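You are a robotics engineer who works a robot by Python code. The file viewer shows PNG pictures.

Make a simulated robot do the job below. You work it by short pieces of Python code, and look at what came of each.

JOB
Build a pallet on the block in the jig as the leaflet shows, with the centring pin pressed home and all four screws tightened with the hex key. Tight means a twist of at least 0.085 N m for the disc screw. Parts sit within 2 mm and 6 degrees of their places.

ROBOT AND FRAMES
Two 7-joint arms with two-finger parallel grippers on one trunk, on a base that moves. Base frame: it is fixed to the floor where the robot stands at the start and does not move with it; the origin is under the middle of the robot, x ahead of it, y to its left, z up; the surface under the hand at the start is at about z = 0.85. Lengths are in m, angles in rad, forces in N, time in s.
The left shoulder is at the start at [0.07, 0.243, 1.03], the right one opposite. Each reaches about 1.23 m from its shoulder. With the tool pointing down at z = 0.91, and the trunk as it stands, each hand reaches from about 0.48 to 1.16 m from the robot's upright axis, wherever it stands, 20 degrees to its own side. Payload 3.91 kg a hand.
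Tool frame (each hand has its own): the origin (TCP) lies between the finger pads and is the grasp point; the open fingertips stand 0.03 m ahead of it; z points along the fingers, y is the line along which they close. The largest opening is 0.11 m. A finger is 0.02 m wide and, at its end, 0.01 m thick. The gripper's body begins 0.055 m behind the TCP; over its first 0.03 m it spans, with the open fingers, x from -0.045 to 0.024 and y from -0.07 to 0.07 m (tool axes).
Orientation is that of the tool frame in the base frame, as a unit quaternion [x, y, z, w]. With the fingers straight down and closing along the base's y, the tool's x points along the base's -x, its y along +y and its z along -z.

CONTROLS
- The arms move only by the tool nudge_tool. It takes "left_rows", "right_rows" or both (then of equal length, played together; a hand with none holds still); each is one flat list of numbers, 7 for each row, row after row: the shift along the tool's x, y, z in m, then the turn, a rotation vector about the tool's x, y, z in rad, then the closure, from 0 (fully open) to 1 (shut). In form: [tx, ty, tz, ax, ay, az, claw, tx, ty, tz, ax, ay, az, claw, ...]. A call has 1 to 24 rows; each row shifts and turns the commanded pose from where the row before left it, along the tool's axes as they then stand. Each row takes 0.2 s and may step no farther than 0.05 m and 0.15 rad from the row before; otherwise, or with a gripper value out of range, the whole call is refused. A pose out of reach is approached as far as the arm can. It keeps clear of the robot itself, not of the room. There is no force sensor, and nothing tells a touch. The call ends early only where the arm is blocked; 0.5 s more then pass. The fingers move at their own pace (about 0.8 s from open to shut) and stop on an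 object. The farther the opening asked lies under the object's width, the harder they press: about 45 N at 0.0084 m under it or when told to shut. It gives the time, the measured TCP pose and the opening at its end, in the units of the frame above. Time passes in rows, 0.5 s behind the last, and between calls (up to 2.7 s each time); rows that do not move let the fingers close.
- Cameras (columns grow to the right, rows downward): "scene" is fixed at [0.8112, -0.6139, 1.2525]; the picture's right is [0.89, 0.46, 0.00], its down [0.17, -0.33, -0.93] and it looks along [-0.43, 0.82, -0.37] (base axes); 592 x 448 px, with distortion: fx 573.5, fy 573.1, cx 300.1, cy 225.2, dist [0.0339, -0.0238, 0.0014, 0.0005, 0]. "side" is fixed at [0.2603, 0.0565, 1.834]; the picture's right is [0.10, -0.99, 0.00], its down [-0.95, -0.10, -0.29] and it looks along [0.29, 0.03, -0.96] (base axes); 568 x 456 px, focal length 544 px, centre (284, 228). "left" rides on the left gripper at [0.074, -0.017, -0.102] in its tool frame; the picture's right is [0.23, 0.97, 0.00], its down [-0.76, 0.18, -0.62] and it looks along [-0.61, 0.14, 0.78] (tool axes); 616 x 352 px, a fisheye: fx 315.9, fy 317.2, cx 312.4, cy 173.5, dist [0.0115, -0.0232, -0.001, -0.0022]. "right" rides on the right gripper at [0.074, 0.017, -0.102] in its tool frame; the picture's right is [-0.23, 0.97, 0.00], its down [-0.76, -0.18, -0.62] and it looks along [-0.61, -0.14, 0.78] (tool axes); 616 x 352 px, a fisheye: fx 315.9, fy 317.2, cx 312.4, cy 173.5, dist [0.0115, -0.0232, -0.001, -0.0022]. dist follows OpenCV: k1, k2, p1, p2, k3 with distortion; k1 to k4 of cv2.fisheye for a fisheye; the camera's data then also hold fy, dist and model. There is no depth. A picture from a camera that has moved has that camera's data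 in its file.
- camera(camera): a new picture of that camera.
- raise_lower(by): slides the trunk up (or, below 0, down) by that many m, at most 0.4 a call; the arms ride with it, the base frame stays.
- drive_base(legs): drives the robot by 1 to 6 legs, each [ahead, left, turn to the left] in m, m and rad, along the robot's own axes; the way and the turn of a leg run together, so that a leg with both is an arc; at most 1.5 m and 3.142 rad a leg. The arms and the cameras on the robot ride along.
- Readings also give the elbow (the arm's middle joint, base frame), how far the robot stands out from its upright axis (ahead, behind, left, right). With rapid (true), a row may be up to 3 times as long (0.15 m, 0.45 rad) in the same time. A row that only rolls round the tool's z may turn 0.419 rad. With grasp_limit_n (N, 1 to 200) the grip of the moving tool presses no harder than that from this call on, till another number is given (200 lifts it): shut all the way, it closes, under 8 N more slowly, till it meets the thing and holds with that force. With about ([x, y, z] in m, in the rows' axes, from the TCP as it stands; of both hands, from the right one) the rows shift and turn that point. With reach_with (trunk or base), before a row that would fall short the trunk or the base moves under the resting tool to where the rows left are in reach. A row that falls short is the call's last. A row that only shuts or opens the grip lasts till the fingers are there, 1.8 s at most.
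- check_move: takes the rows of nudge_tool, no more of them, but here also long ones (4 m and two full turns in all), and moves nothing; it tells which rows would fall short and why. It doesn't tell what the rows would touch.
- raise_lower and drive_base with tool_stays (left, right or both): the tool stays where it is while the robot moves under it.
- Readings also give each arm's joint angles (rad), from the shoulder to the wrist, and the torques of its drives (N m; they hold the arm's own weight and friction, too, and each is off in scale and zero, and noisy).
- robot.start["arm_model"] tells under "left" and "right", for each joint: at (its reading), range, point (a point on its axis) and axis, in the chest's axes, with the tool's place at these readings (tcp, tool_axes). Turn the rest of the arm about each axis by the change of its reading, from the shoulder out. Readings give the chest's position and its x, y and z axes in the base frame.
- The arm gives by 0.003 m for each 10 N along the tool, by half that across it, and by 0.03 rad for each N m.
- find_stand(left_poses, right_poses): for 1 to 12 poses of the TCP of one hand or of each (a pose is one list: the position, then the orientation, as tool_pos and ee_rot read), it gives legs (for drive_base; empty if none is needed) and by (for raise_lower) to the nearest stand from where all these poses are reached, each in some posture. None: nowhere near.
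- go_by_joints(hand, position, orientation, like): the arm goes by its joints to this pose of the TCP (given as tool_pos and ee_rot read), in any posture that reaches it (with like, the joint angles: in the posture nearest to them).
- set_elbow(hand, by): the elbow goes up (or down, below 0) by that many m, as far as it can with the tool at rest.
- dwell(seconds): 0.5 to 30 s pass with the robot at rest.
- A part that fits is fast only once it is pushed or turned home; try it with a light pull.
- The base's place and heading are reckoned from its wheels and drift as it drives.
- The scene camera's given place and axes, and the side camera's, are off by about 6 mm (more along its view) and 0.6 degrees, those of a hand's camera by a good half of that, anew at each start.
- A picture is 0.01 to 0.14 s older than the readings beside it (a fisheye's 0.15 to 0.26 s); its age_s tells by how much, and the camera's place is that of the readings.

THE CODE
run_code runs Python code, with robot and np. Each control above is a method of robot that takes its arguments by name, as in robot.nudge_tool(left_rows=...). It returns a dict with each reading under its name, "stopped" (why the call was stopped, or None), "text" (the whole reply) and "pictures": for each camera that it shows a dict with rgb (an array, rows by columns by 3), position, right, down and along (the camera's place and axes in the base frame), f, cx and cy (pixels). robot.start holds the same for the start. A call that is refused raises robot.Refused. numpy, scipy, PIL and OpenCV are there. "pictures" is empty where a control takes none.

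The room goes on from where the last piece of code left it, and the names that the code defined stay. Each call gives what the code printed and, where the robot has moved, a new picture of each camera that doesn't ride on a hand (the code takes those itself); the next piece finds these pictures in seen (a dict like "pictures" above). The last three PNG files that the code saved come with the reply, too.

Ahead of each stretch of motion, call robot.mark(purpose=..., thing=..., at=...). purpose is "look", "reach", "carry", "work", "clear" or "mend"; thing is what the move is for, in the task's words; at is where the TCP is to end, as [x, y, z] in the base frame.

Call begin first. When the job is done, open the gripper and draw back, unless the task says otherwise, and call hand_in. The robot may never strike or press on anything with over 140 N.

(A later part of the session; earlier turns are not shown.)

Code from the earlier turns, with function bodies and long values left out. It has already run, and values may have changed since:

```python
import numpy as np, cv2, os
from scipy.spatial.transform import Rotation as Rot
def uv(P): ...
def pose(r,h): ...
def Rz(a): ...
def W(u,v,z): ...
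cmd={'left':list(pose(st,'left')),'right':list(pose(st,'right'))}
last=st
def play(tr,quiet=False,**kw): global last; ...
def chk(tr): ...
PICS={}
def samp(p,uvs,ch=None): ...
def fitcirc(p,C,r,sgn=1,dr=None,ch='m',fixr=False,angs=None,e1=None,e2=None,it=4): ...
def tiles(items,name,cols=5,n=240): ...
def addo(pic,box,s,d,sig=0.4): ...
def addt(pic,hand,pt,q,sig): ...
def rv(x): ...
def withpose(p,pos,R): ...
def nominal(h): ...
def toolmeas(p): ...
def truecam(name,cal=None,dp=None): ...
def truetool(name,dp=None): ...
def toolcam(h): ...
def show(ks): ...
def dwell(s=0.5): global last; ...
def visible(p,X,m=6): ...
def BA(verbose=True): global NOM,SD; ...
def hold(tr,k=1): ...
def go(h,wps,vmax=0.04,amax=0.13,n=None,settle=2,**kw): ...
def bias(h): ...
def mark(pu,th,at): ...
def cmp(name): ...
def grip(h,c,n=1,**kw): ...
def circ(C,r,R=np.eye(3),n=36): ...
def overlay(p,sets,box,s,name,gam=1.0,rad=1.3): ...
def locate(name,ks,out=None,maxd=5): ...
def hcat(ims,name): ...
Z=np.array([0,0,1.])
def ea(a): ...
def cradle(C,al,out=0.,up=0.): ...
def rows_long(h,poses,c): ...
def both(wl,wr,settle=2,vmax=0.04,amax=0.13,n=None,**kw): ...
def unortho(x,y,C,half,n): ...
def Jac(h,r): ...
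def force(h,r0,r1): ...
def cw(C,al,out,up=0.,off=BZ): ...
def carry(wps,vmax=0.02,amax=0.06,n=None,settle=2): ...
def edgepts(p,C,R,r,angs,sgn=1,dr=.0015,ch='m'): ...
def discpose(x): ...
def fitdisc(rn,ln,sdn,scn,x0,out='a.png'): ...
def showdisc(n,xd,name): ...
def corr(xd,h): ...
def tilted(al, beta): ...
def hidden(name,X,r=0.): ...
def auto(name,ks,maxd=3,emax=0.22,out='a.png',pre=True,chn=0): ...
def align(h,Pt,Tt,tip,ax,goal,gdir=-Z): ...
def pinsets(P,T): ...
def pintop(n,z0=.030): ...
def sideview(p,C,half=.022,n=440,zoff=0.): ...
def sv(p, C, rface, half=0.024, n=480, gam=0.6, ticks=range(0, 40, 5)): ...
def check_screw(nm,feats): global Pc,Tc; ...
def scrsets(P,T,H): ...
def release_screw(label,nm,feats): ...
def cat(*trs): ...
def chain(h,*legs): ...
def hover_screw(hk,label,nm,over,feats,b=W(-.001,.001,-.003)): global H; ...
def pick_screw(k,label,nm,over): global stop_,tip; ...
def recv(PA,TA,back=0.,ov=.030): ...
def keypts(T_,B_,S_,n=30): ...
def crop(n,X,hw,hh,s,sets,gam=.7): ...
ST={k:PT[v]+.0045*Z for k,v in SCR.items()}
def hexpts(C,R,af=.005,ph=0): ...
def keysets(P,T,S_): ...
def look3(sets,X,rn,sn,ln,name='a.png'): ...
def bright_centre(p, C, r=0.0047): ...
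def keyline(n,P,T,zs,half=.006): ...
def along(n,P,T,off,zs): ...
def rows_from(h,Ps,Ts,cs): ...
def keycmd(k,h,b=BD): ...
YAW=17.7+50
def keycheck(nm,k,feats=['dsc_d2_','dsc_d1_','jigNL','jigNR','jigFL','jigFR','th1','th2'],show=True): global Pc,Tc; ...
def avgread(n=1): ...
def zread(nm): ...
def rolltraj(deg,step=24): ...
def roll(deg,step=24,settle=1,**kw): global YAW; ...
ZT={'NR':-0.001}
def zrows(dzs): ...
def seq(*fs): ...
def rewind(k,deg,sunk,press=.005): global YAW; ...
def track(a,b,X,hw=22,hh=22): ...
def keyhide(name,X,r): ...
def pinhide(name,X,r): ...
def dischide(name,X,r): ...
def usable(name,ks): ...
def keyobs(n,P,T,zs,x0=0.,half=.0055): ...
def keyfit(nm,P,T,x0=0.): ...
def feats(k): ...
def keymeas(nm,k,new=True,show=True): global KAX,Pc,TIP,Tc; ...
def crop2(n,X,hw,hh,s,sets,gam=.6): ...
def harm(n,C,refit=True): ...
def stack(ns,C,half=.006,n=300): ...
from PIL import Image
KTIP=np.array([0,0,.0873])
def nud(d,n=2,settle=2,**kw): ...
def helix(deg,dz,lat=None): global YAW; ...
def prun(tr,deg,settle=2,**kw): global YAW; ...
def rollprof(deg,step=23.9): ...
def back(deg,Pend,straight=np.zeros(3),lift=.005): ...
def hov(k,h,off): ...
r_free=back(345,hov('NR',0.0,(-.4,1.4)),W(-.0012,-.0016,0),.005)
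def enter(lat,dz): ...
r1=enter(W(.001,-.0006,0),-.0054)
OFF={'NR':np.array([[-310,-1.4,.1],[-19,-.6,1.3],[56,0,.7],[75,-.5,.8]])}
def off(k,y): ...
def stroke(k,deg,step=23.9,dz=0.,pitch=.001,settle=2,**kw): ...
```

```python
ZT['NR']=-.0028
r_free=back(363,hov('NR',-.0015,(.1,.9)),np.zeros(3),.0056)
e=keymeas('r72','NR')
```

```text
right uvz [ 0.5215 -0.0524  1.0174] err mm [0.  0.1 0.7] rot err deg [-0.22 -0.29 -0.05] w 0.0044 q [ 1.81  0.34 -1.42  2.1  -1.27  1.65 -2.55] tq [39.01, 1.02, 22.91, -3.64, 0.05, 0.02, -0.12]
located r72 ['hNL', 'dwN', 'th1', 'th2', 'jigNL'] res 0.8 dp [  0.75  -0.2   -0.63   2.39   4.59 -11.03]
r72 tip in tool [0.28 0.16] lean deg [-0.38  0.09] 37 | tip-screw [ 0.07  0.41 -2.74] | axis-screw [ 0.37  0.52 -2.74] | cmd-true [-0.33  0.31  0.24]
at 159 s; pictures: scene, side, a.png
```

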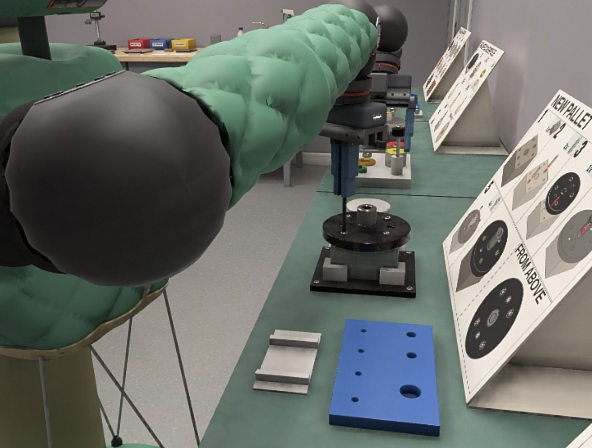

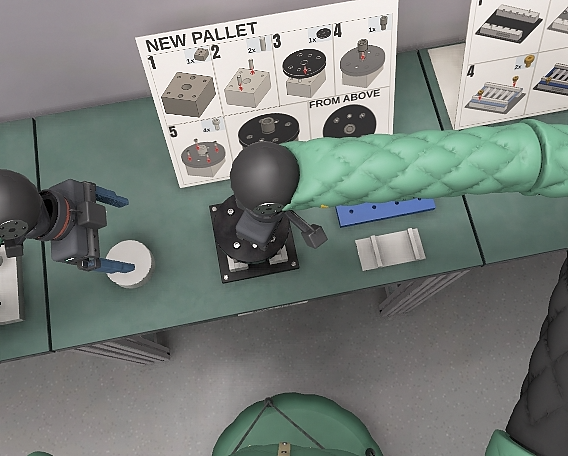

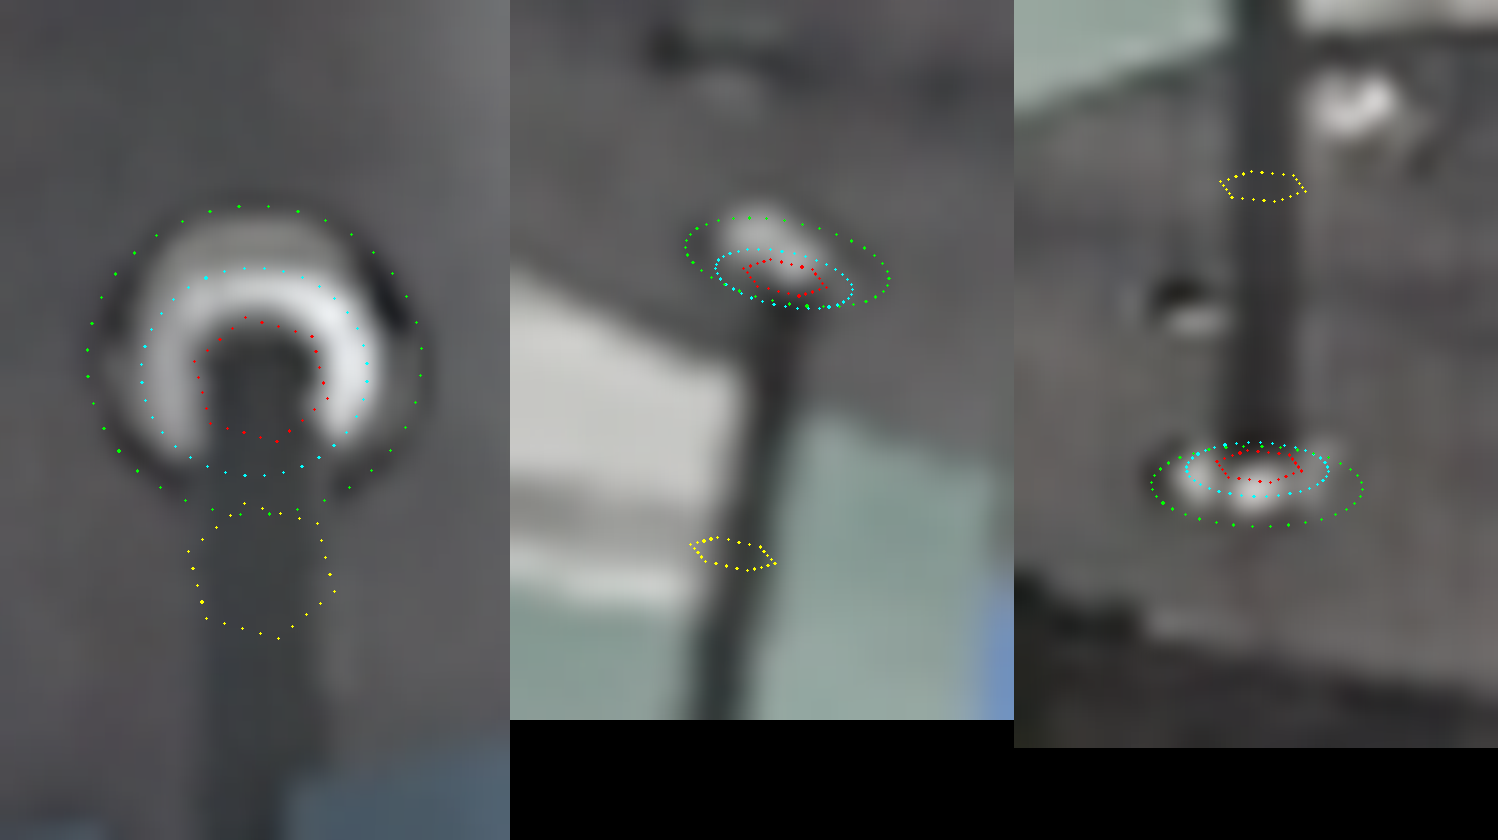

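```python
print(uv(cmd['right'][0]))
r1=enter(W(0,0,0),-.005)
print('force',force('right',r_free,r1))
e=keymeas('r73','NR')
```

```text
[[ 0.5215 -0.0525  1.0167]]
right uvz [ 0.52   -0.0537  1.0141] err mm [-1.5 -1.2  2.4] rot err deg [-0.25 -0.03 -0.14] w 0.0044 q [ 1.82  0.34 -1.43  2.1  -1.26  1.64 -2.55] tq [37.08, 0.43, 22.06, -3.43, -0.05, -0.05, -0.16]
force [ 0.7  1.1 -3.2]
located r73 ['hNL', 'dwN', 'th1', 'th2', 'jigNL'] res 0.4 dp [-0.03  0.37  0.14  1.45  0.67 -0.92]
r73 tip in tool [-0.09  0.07] lean deg [0.05 0.16] 38 | tip-screw [-0.    0.02 -5.87] | axis-screw [-0.01 -0.1  -5.87] | cmd-true [ 0.14  0.71 -1.63]
at 160 s; pictures: scene, side, a.png
```

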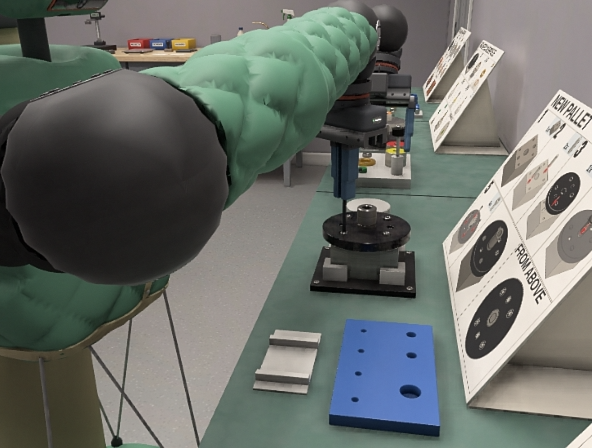

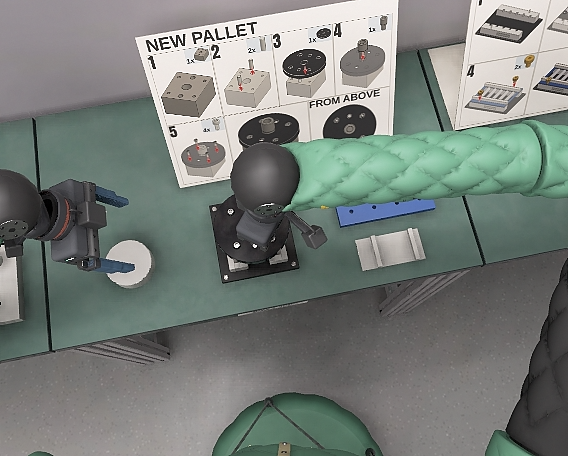

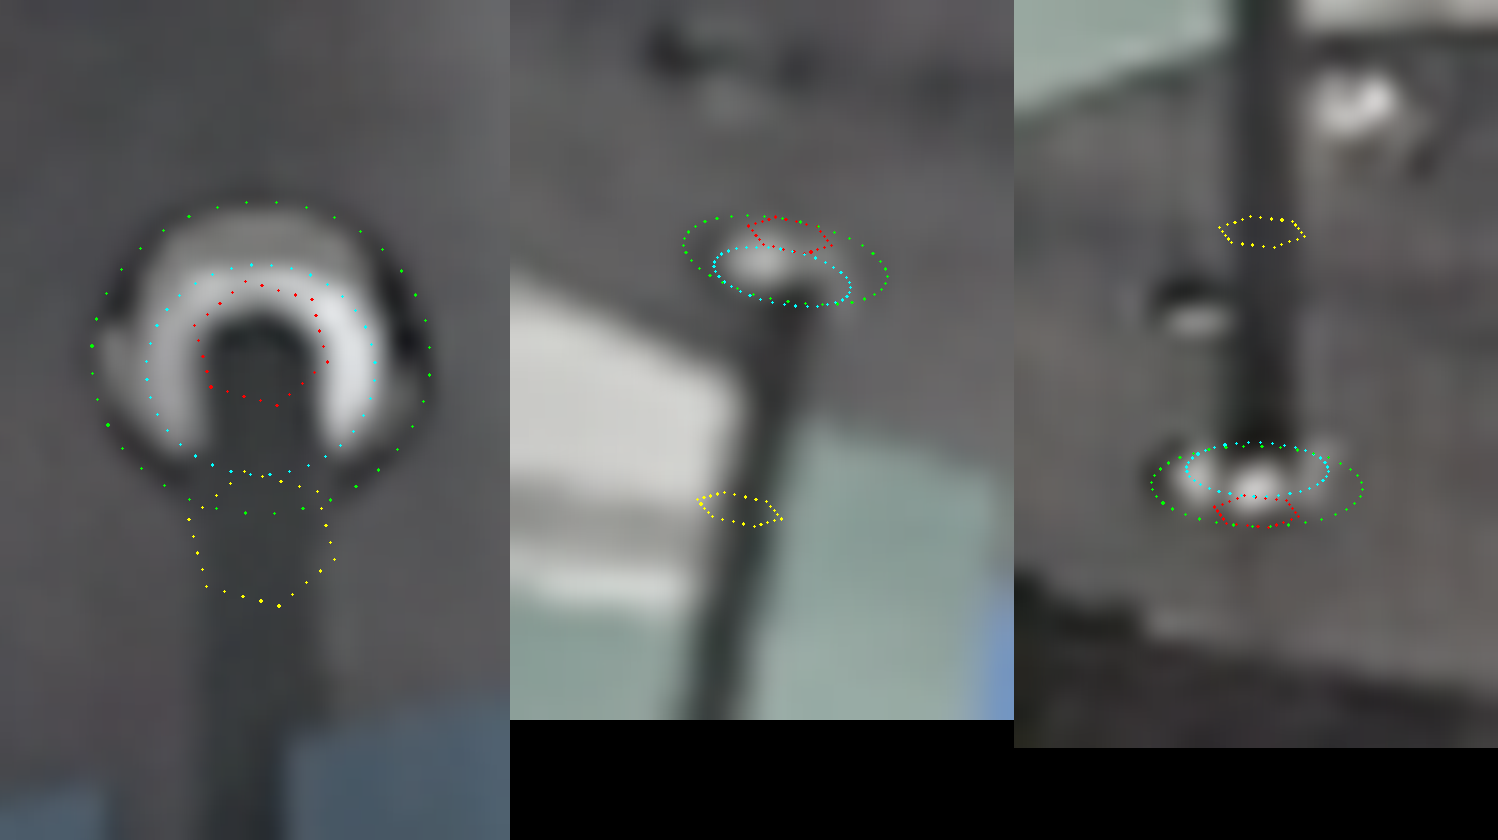

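```python
rc=robot.camera(camera='scene'); print([k for k in rc if k!='pictures'])
OFF['NR']=np.array([[-310,-1.2,.2],[-19,-.5,1.2],[56,0,.7],[75,.1,.8]])
HIST=[]
def stat(r,tag=''):
    P,T=pose(r,'right'); er=np.degrees(Rot.from_matrix(cmd['right'][1].T@T).as_rotvec()) if 'Rot' in globals() else None
    from scipy.spatial.transform import Rotation as R_
    er=np.degrees(R_.from_matrix(cmd['right'][1].T@T).as_rotvec())
    q7=r['right_joint torques'][6]; HIST.append((tag,YAW,q7,r['right_width'],er[2],(P-cmd['right'][0])[2]))
    print(tag,'yaw %.0f tq7 %.2f w %.4f roll lag %.2f zerr %.1f'%(YAW,q7,r['right_width'],-er[2],(P-cmd['right'][0])[2]*1e3))
    return q7,r['right_width'],-er[2]
def step(k,deg,**kw):
    P,T=cmd['right']; n=int(np.ceil(deg/23.9)); a=np.arange(1,n+1)/n*deg; Ps=[]
    for x in a:
        o=off(k,YAW-x); q=ST[k]+W(o[0]*1e-3,o[1]*1e-3,0); q[2]=P[2]-.001*x/360; Ps.append(q)
    return prun((np.array(Ps),np.array([T@Rz(x) for x in a]),np.ones(n)),deg,0,quiet=True,**kw)
def drive(k,total,d=40):
    done=0
    while done<total-1e-6:
        dd=min(d,total-done); r=step(k,dd); done+=dd
        q7,w,lag=stat(r,k)
        if q7>0.09 or w>.0048 or r['stopped']: print('resistance'); return done,True
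    return done,False
print(drive('NR',360,40))
```

```text
['stopped', 'text', 'taken']
NR yaw 29 tq7 -0.02 w 0.0044 roll lag 0.01 zerr 2.4
NR yaw -11 tq7 -0.24 w 0.0044 roll lag -0.52 zerr 2.3
NR yaw -51 tq7 -0.12 w 0.0044 roll lag -0.24 zerr 1.8
NR yaw -91 tq7 -0.30 w 0.0044 roll lag -0.32 zerr 0.9
NR yaw -131 tq7 -0.13 w 0.0044 roll lag -0.18 zerr 0.8
NR yaw -171 tq7 -0.25 w 0.0044 roll lag -0.32 zerr 0.8
NR yaw -211 tq7 -0.07 w 0.0044 roll lag -0.13 zerr 0.7
NR yaw -251 tq7 -0.08 w 0.0044 roll lag -0.31 zerr 1.7
NR yaw -291 tq7 -0.22 w 0.0044 roll lag -0.46 zerr 1.8
(360, False)
at 168 s; pictures: scene, side
```

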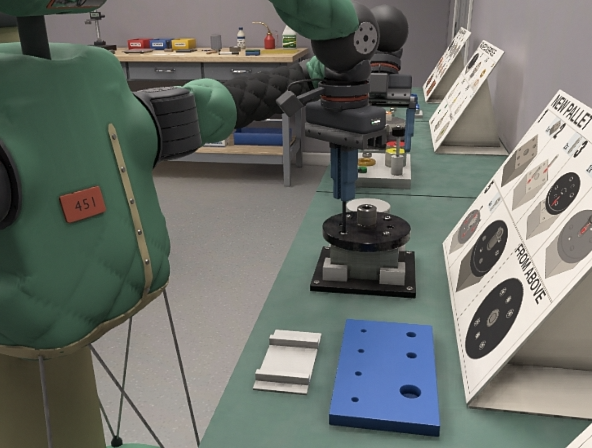

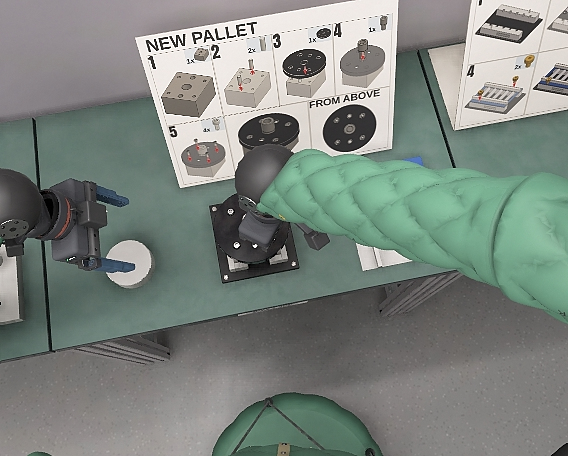

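```python
ZT['NR']=-.0038
e=keymeas('r74','NR'); print(last['right_joint angles'], last["right joints allow a turn about the tool's z of"], last['right_elbow'])
```

```text
located r74 ['hNL', 'dwN', 'th1', 'th2', 'jigFR', 'jigNL'] res 1.2 dp [-0.92  0.52  0.29 -4.11 -0.13  5.34]
r74 tip in tool [ 0.11 -0.39] lean deg [ 0.98 -0.23] 37 | tip-screw [-0.06 -0.67 -6.6 ] | axis-screw [-0.3  -0.33 -6.6 ] | cmd-true [-0.1   1.38 -1.9 ]
[2.745, 0.038, -2.327, 2.11, -0.429, 0.803, 3.019] [0.524, -6.283] [0.3033, -0.2377, 1.5196]
at 168 s; pictures: a.png
```

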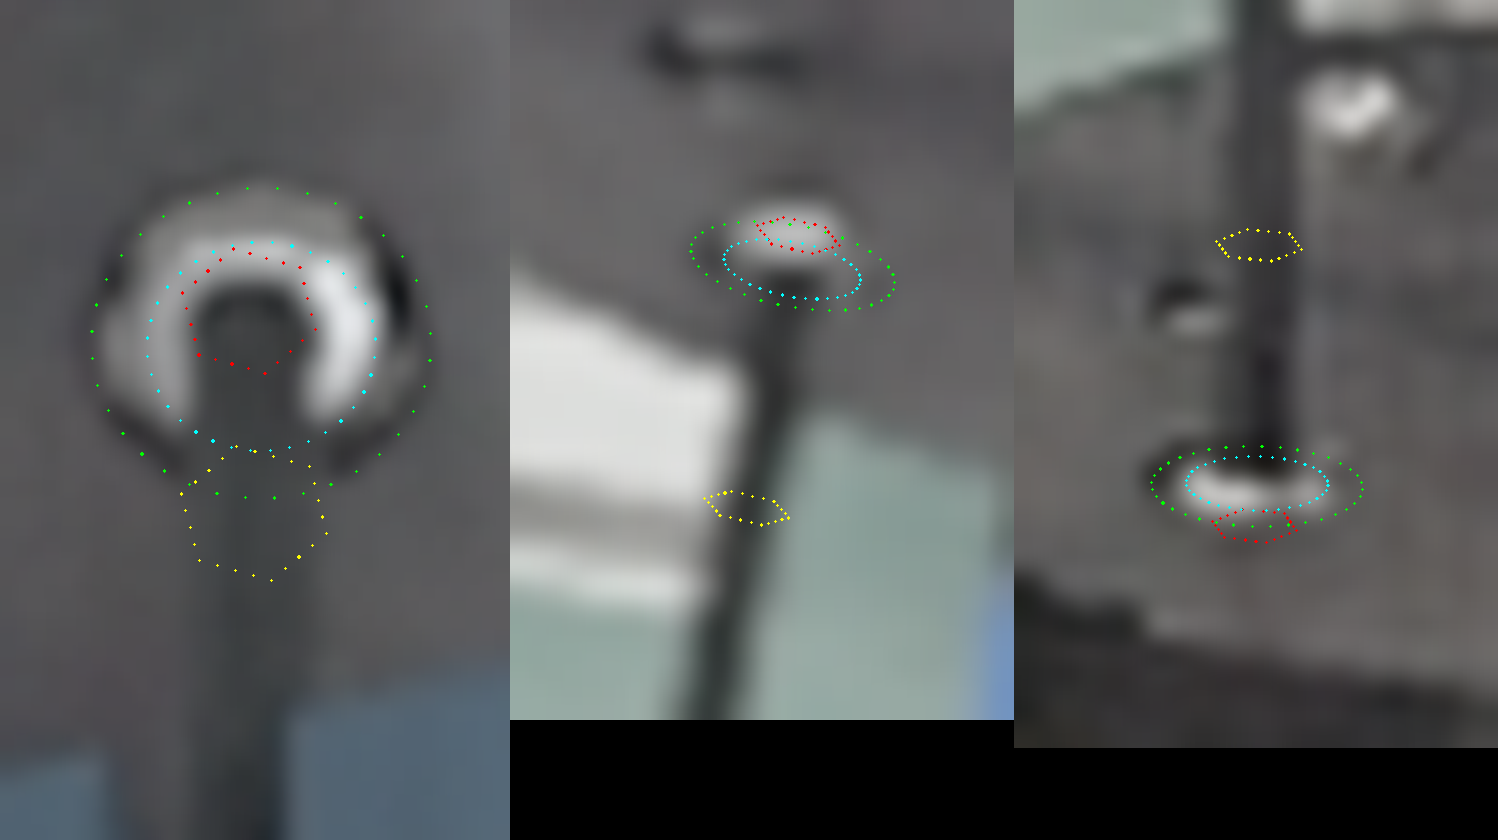

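```python
r_free=back(363,hov('NR',-.0022,(.1,.9)),np.zeros(3),.0056)
e=keymeas('r75','NR')
```

```text
right uvz [ 0.5207 -0.0527  1.0161] err mm [-0.8 -0.2  0.1] rot err deg [ 0.11 -0.35 -0.09] w 0.0044 q [ 1.8   0.34 -1.41  2.1  -1.28  1.66 -2.6 ] tq [37.95, 1.06, 23.45, -3.71, -0.16, 0.09, -0.17]
located r75 ['hFR', 'hNL', 'dwN', 'th1', 'th2', 'jigFR', 'jigNL'] res 0.8 dp [0.   0.31 0.01 0.55 1.29 0.53]
r75 tip in tool [-0.29  0.1 ] lean deg [-0.16  0.07] 38 | tip-screw [ 0.12  1.69 -2.94] | axis-screw [ 0.03  1.4  -2.94] | cmd-true [ 0.49 -0.34 -0.26]
at 172 s; pictures: scene, side, a.png
```

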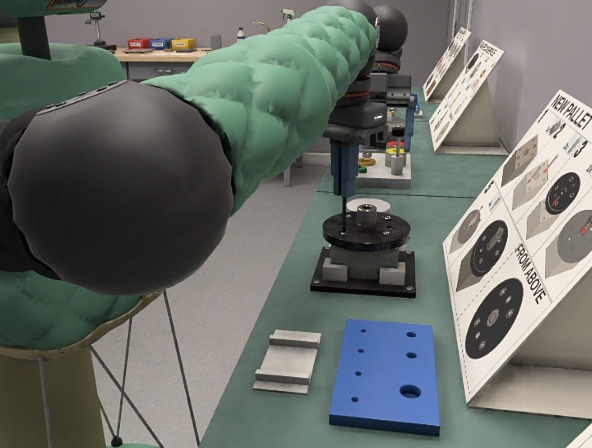

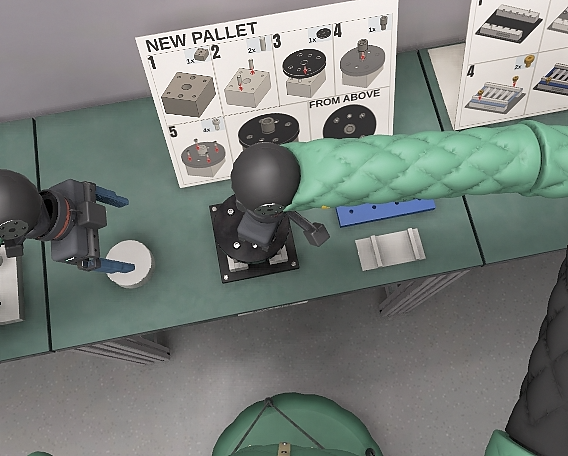

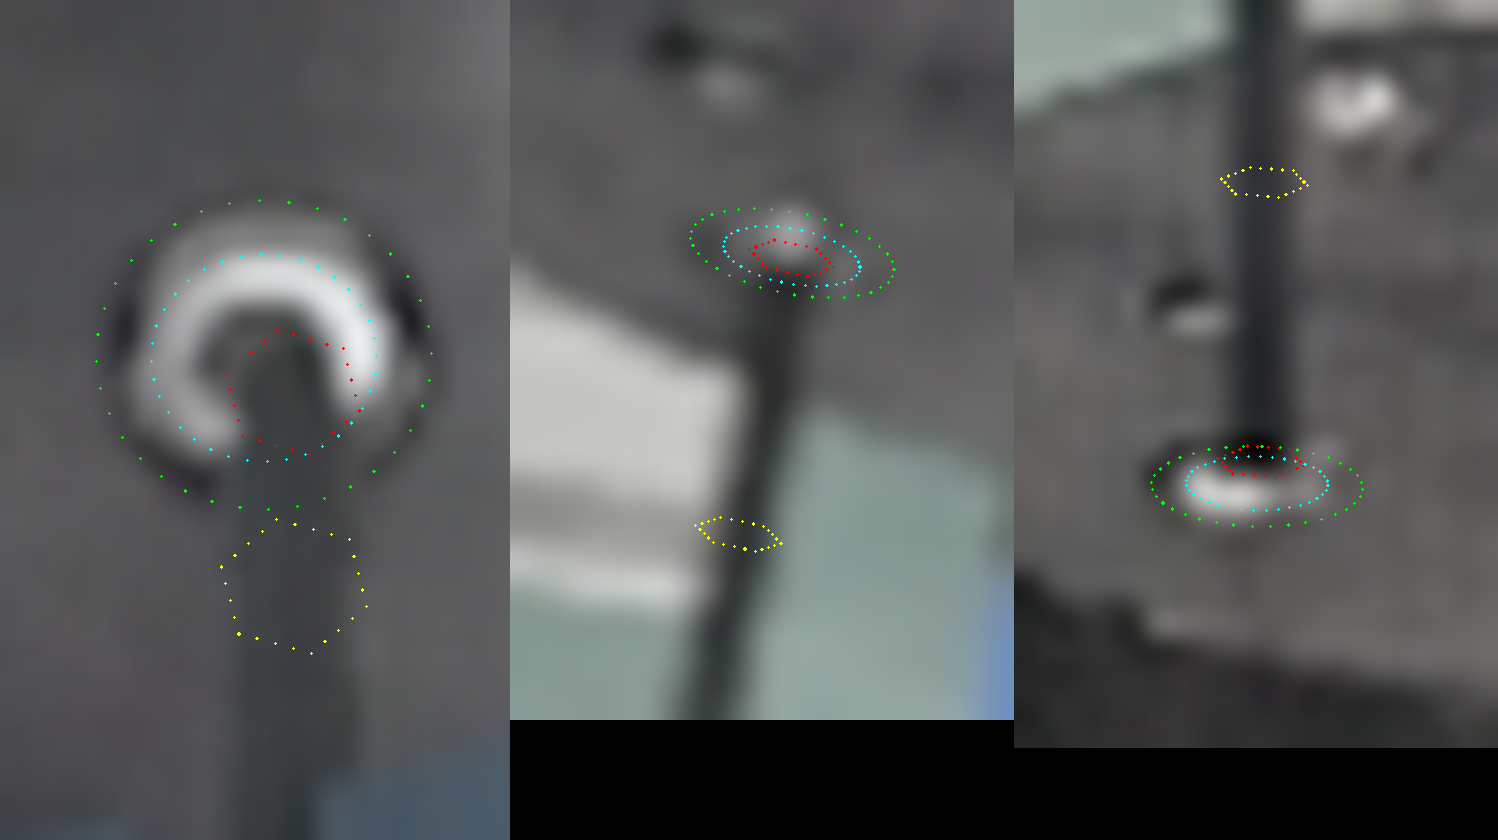

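```python
r1=enter(W(-.0002,-.0009,0),-.0053)
print('force',force('right',r_free,r1))
e=keymeas('r76','NR')
```

```text
right uvz [ 0.5202 -0.0546  1.0117] err mm [-1.1 -1.2  1. ] rot err deg [ 0.16 -0.03  0.  ] w 0.0044 q [ 1.79  0.35 -1.41  2.1  -1.28  1.66 -2.61] tq [37.67, 0.65, 21.75, -3.86, -0.47, 0.31, -0.18]
force [ 1.1  0.6 -2.3]
located r76 ['hNL', 'dwN', 'th1', 'th2', 'jigFR', 'jigNL'] res 0.9 dp [ 0.71  0.23 -0.15  0.78  0.58 -1.04]
r76 tip in tool [-0.51  0.15] lean deg [-0.37  0.14] 38 | tip-screw [ 0.18  0.1  -7.09] | axis-screw [-0.   -0.4  -7.09] | cmd-true [ 0.04  0.83 -1.4 ]
at 174 s; pictures: scene, side, a.png
```

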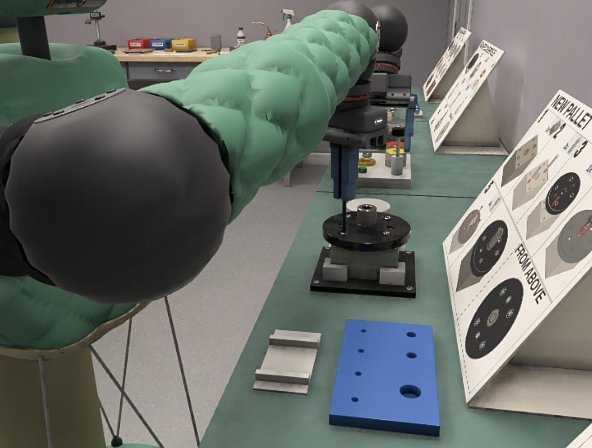

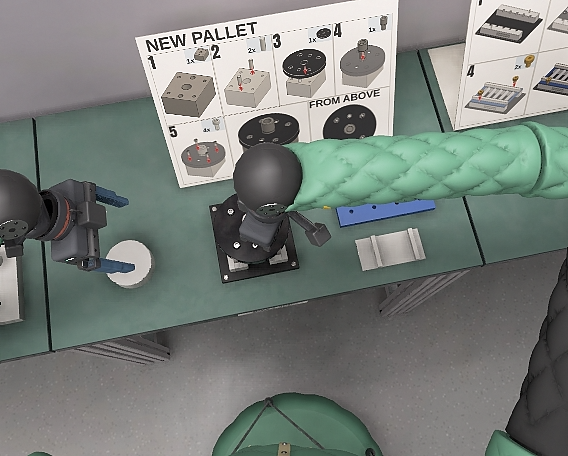

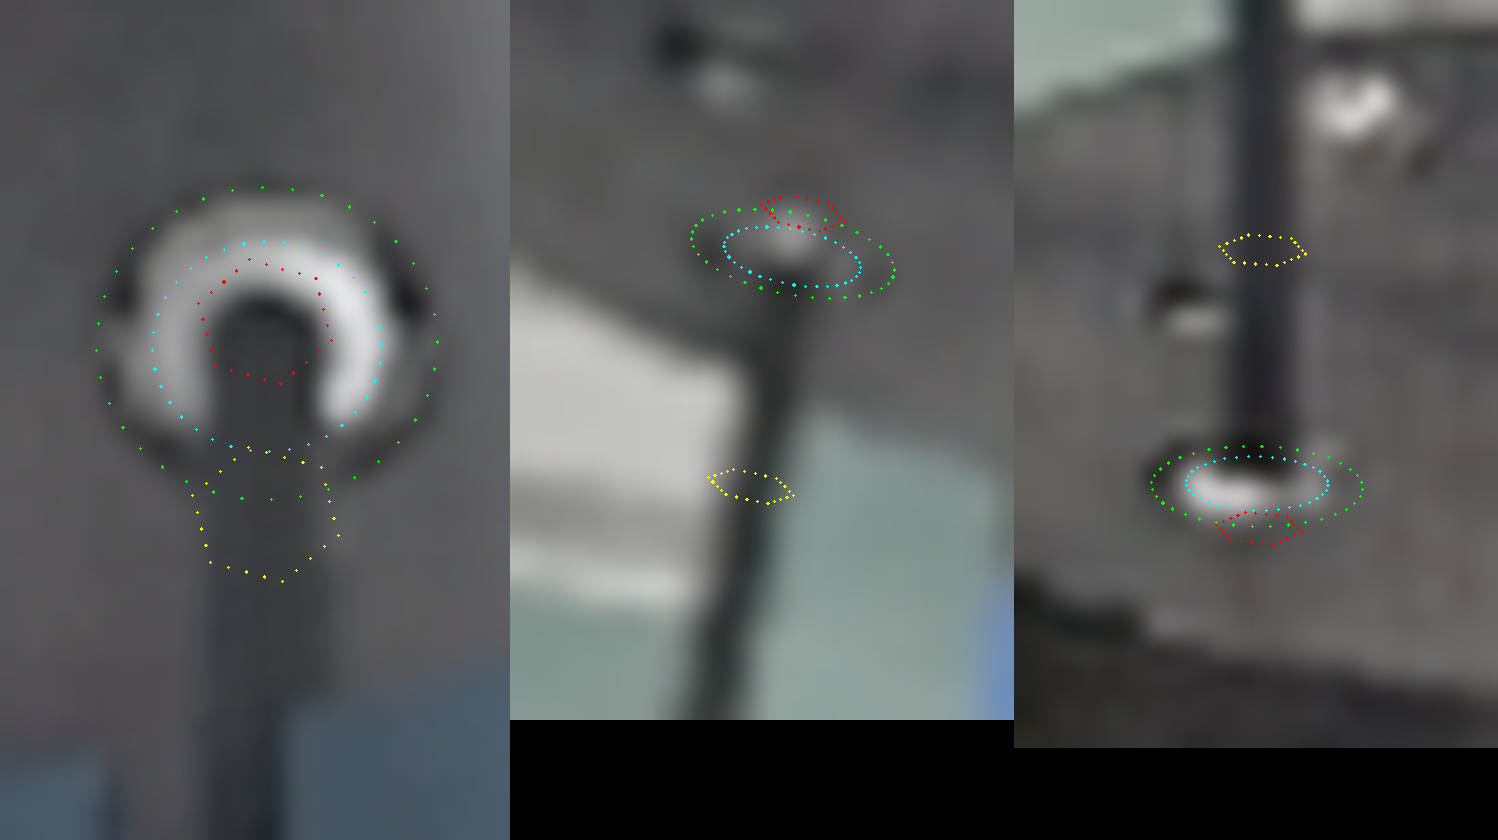

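```python
def tqest(q7,lag): return .5*((q7+.16)+(lag+.27)/1.72)
def drive(k,total,d=30,thr=.16):
    done=0
    while done<total-1e-6:
        dd=min(d,total-done); r=step(k,dd); done+=dd
        q7,w,lag=stat(r,k); t=tqest(q7,lag)
        if t>thr or w>.0047 or r['stopped']: print('resistance %.2f'%t); return done,True
    return done,False
print(drive('NR',363,30.25))
```

```text
NR yaw 41 tq7 -0.13 w 0.0044 roll lag -0.23 zerr 2.0
NR yaw 11 tq7 -0.21 w 0.0044 roll lag -0.29 zerr 2.4
NR yaw -19 tq7 -0.06 w 0.0044 roll lag 0.05 zerr 2.4
NR yaw -49 tq7 -0.16 w 0.0044 roll lag 0.01 zerr 2.3
NR yaw -80 tq7 -0.22 w 0.0044 roll lag -0.22 zerr 2.4
NR yaw -110 tq7 0.01 w 0.0044 roll lag 0.01 zerr 2.5
resistance 0.17
(181.5, True)
at 179 s; pictures: scene, side
```

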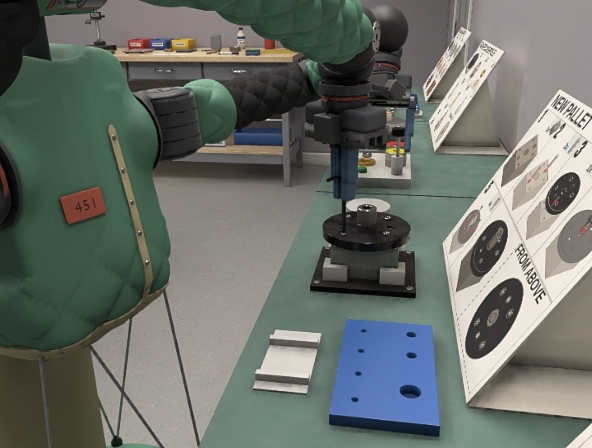

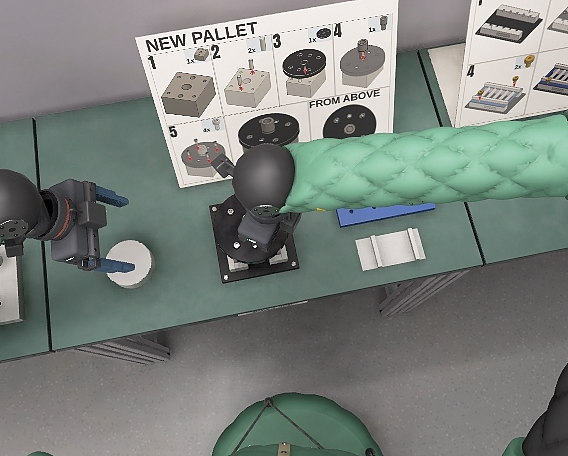

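```python
for i in range(3): stat(dwell(.5),'rest')
ZT['NR']=-.0043
e=keymeas('r77','NR')
```

```text
rest yaw -110 tq7 -0.06 w 0.0044 roll lag 0.01 zerr 0.6
rest yaw -110 tq7 -0.10 w 0.0044 roll lag 0.01 zerr 0.6
rest yaw -110 tq7 -0.06 w 0.0044 roll lag 0.01 zerr 0.6
located r77 ['hFR', 'hNL', 'dwN', 'th1', 'th2', 'thp'] res 1.5 dp [ 0.27 -0.4   0.76 -2.74 -0.29 -1.75]
r77 tip in tool [-0.7   0.48] lean deg [-0.3   1.31] 35 | tip-screw [-0.08 -0.18 -8.06] | axis-screw [-0.03  0.67 -8.05] | cmd-true [ 0.12  0.58 -0.95]
at 180 s; pictures: scene, side, a.png
```

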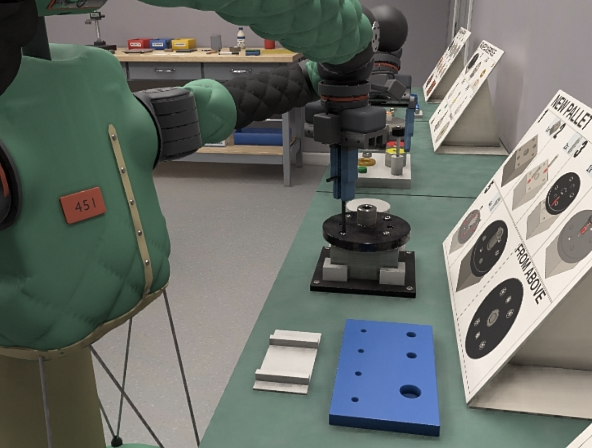

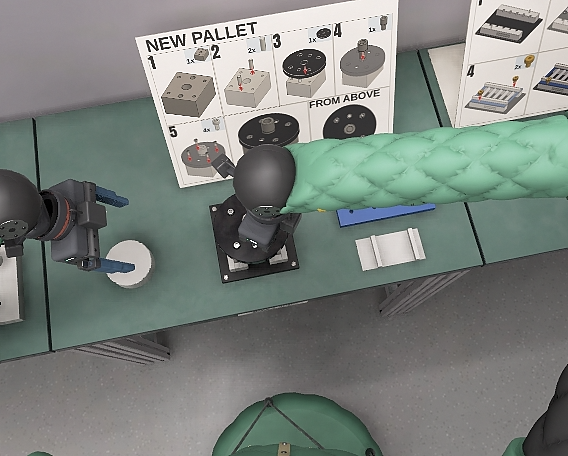

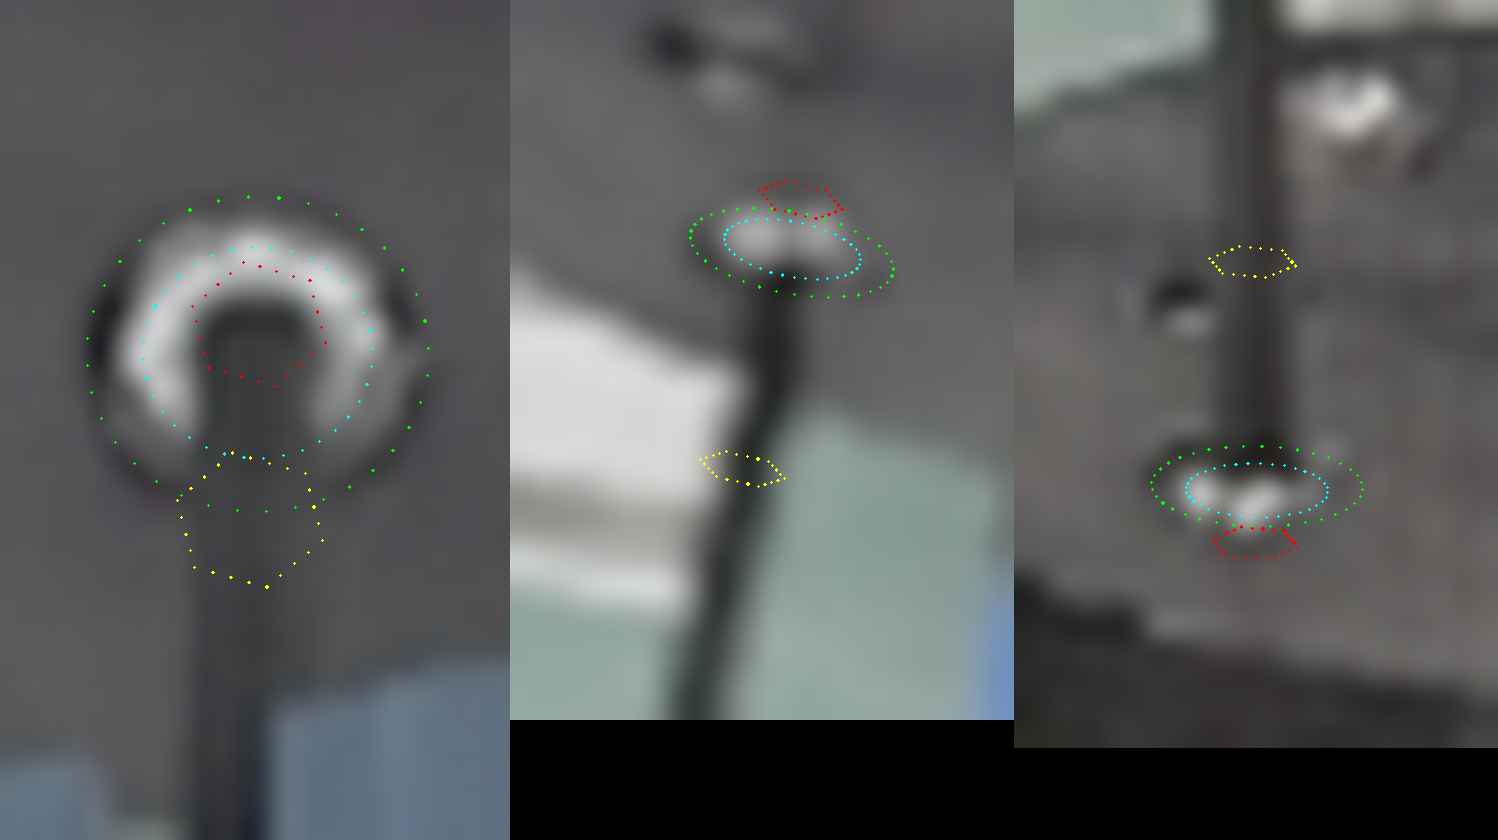

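```python
for i in range(4):
    r=step('NR',15); q7,w,lag=stat(r,'NR')
    if q7>.1 or w>.0046: break
```

```text
NR yaw -125 tq7 0.10 w 0.0044 roll lag 0.08 zerr 0.7
NR yaw -140 tq7 0.12 w 0.0046 roll lag 0.66 zerr 0.7
at 182 s; pictures: scene, side
```

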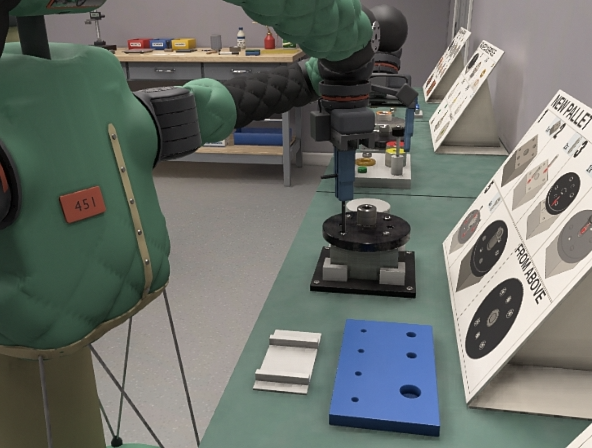

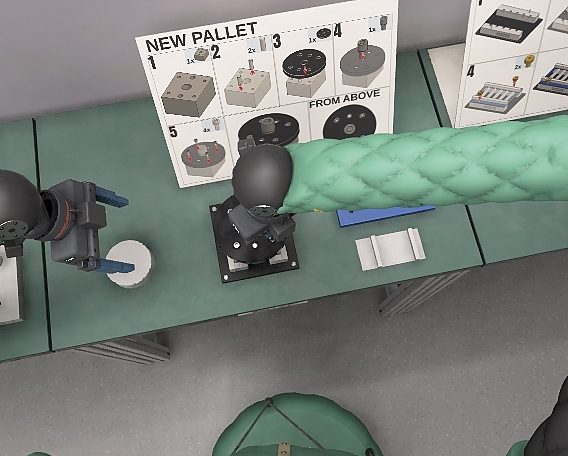

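```python
for i in range(2): stat(dwell(.5),'rest')
ZT['NR']=-.0044
e=keymeas('r78','NR')
im=np.asarray(PICS['r78']['rgb']).astype(np.uint8); Image.fromarray(im).resize((im.shape[1]*2,im.shape[0]*2),Image.LANCZOS).save('b.png')
im=np.asarray(PICS['r78s']['rgb'])[100:260,290:420]; im=(255*(im/255)**.6).astype(np.uint8); Image.fromarray(im).resize((130*6,160*6),Image.LANCZOS).save('c.png')
```

```text
rest yaw -140 tq7 -0.03 w 0.0046 roll lag 0.30 zerr 0.7
rest yaw -140 tq7 0.15 w 0.0046 roll lag 0.30 zerr 0.7
located r78 ['hNL', 'dwN', 'th2', 'thp'] res 0.8 dp [-0.17 -0.81  0.26 -1.21  0.18 -1.21]
r78 tip in tool [-1.13  0.33] lean deg [0.37 0.19] 36 | tip-screw [-0.86 -0.19 -8.01] | axis-screw [ 0.05  0.56 -8.  ] | cmd-true [-0.26  0.52 -1.08]
at 183 s; pictures: scene, side, a.png, b.png, c.png
```

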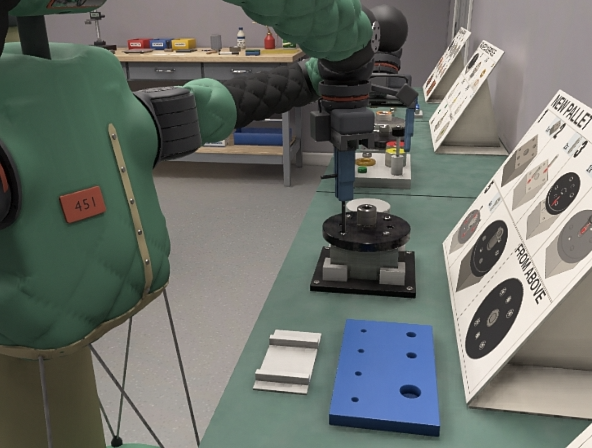

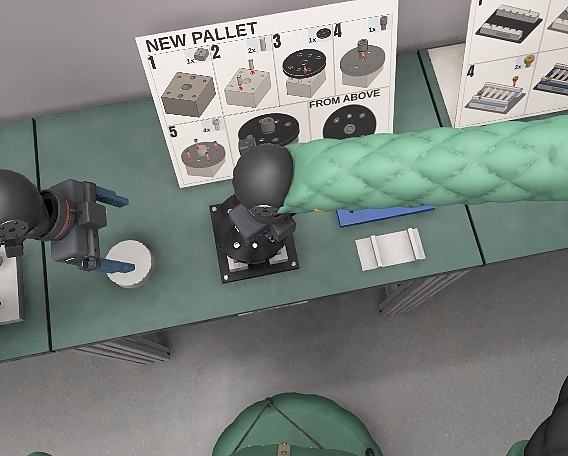

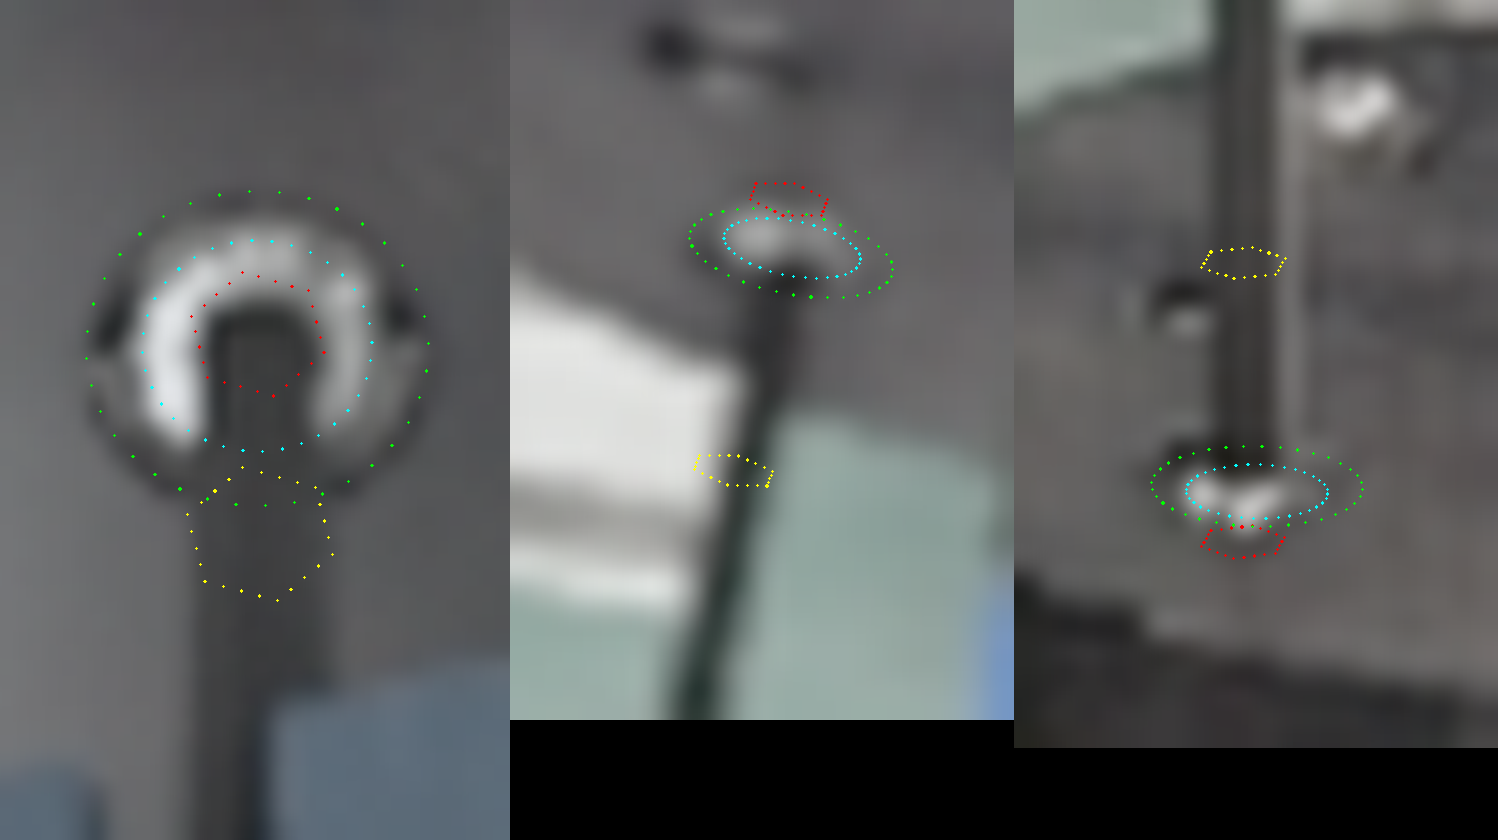

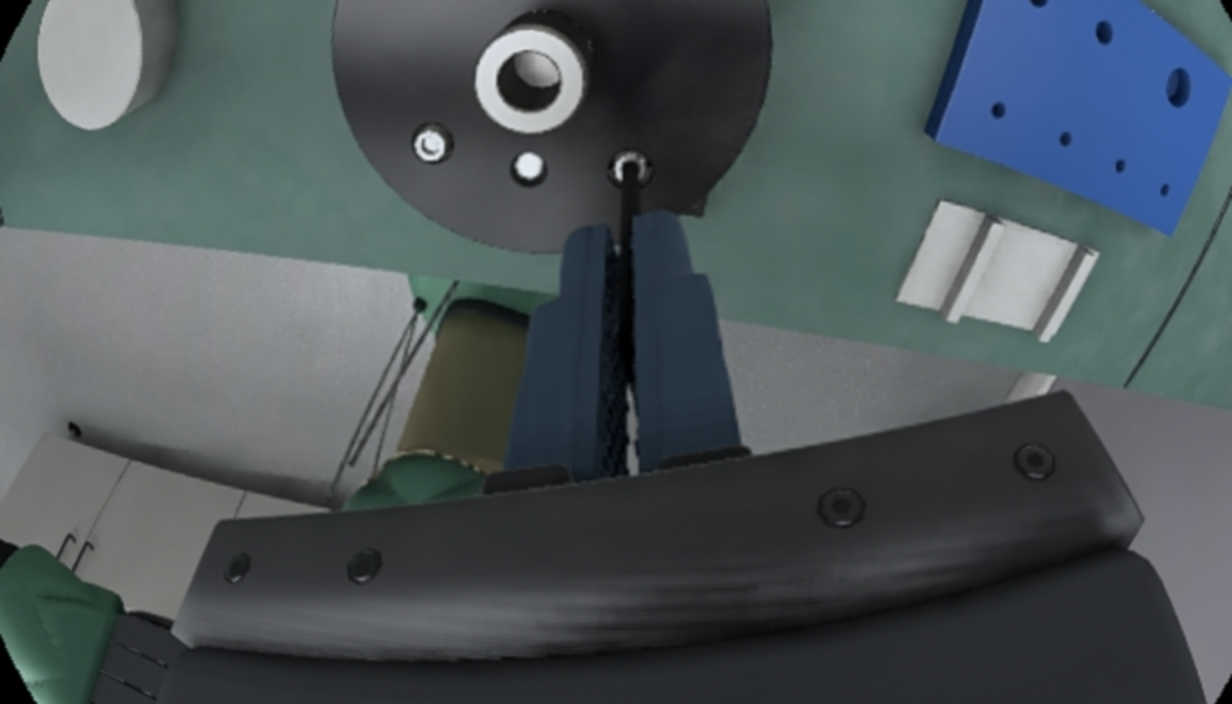

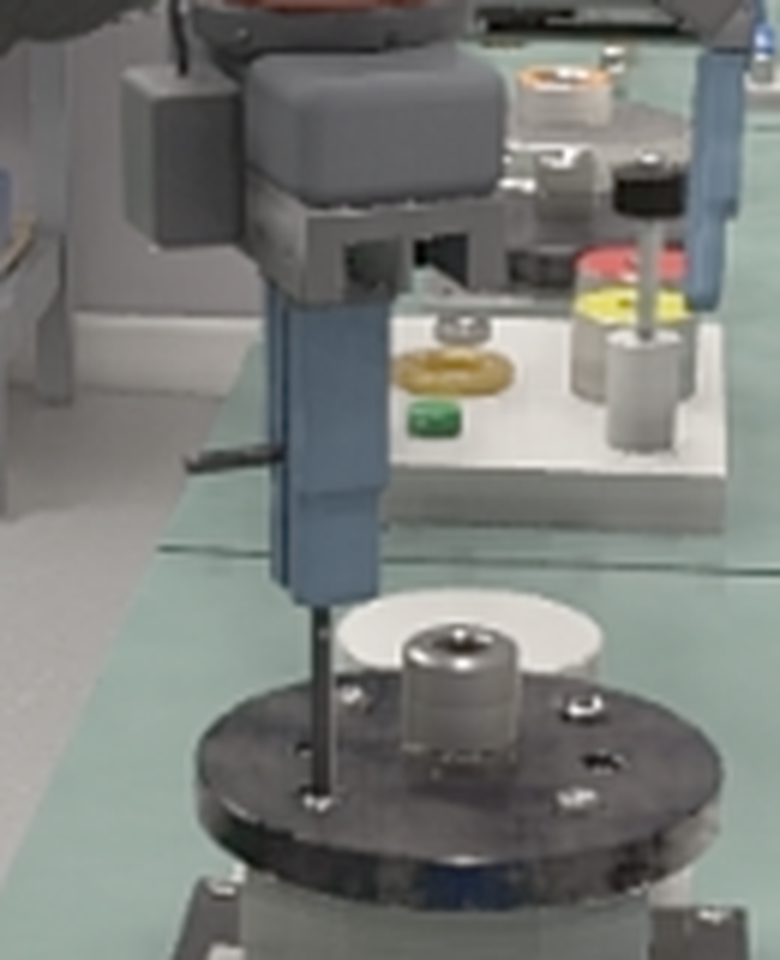

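```python
from scipy.interpolate import PchipInterpolator
def transfer(k0,k1,yaw1=70.,ztop=.969,offs=(.1,.9),h=.0022,relief=6):
    P,T=cmd['right']; Pe=hov(k1,h,offs); deg=yaw1-(YAW+relief); a=rollprof(-deg); n=max(len(a),11)
    if n>len(a): a=np.interp(np.arange(1,n+1)/n,np.arange(len(a)+1)/len(a),np.r_[0,a])
    Ps=[P,P+.001*Z,P+.006*Z]; Ts=[T@Rz(-relief)]*3
    P1=Ps[-1]; zt=ztop+KTIP[2]; s=np.arange(1,n+1)/n
    fx=PchipInterpolator([0,.12,.3,.5,.7,.86,1],[0,0.01,.16,.5,.86,1,1])(s)
    fz=PchipInterpolator([0,.12,.3,.5,.7,.86,1],[P1[2],P1[2]+.38*(zt-P1[2]),zt-.002,zt,zt-.002,Pe[2]+.3*(zt-Pe[2]),Pe[2]])(s)
    for x,z,b in zip(fx,fz,a):
        q=P1+(Pe-P1)*x; q[2]=z; Ps.append(q); Ts.append(T@Rz(-relief+b))
    return (np.array(Ps),np.array(Ts),np.ones(len(Ps))),-(deg+relief)
tr,dg=transfer('NR','FL')
tips=uv(tr[0]-KTIP[2]*Z); print(np.c_[tips.round(4),np.hypot(tips[:,0]-.5522,tips[:,1]+.0233).round(4)],dg)
rows=rows_from('right',*tr); print(robot.check_move(right_rows=rows)['text'][:400])
```

```text
[[ 0.5206 -0.0527  0.9228  0.0431]
 [ 0.5206 -0.0527  0.9238  0.0431]
 [ 0.5206 -0.0527  0.9288  0.0431]
 [ 0.521  -0.0523  0.9404  0.0426]
 [ 0.5231 -0.0502  0.9535  0.0397]
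 [ 0.5288 -0.0447  0.9657  0.0317]
 [ 0.5365 -0.0373  0.968   0.0211]
 [ 0.5471 -0.0271  0.9689  0.0064]
 [ 0.5578 -0.0168  0.9689  0.0085]
 [ 0.5691 -0.0059  0.9681  0.0242]
 [ 0.5773  0.002   0.9652  0.0356]
 [ 0.5832  0.0077  0.9499  0.0438]
 [ 0.5841  0.0086  0.9392  0.0451]
 [ 0.5841  0.0086  0.933   0.0451]] -209.8
every row is in reach
at 183 s; pictures: scene, side
```

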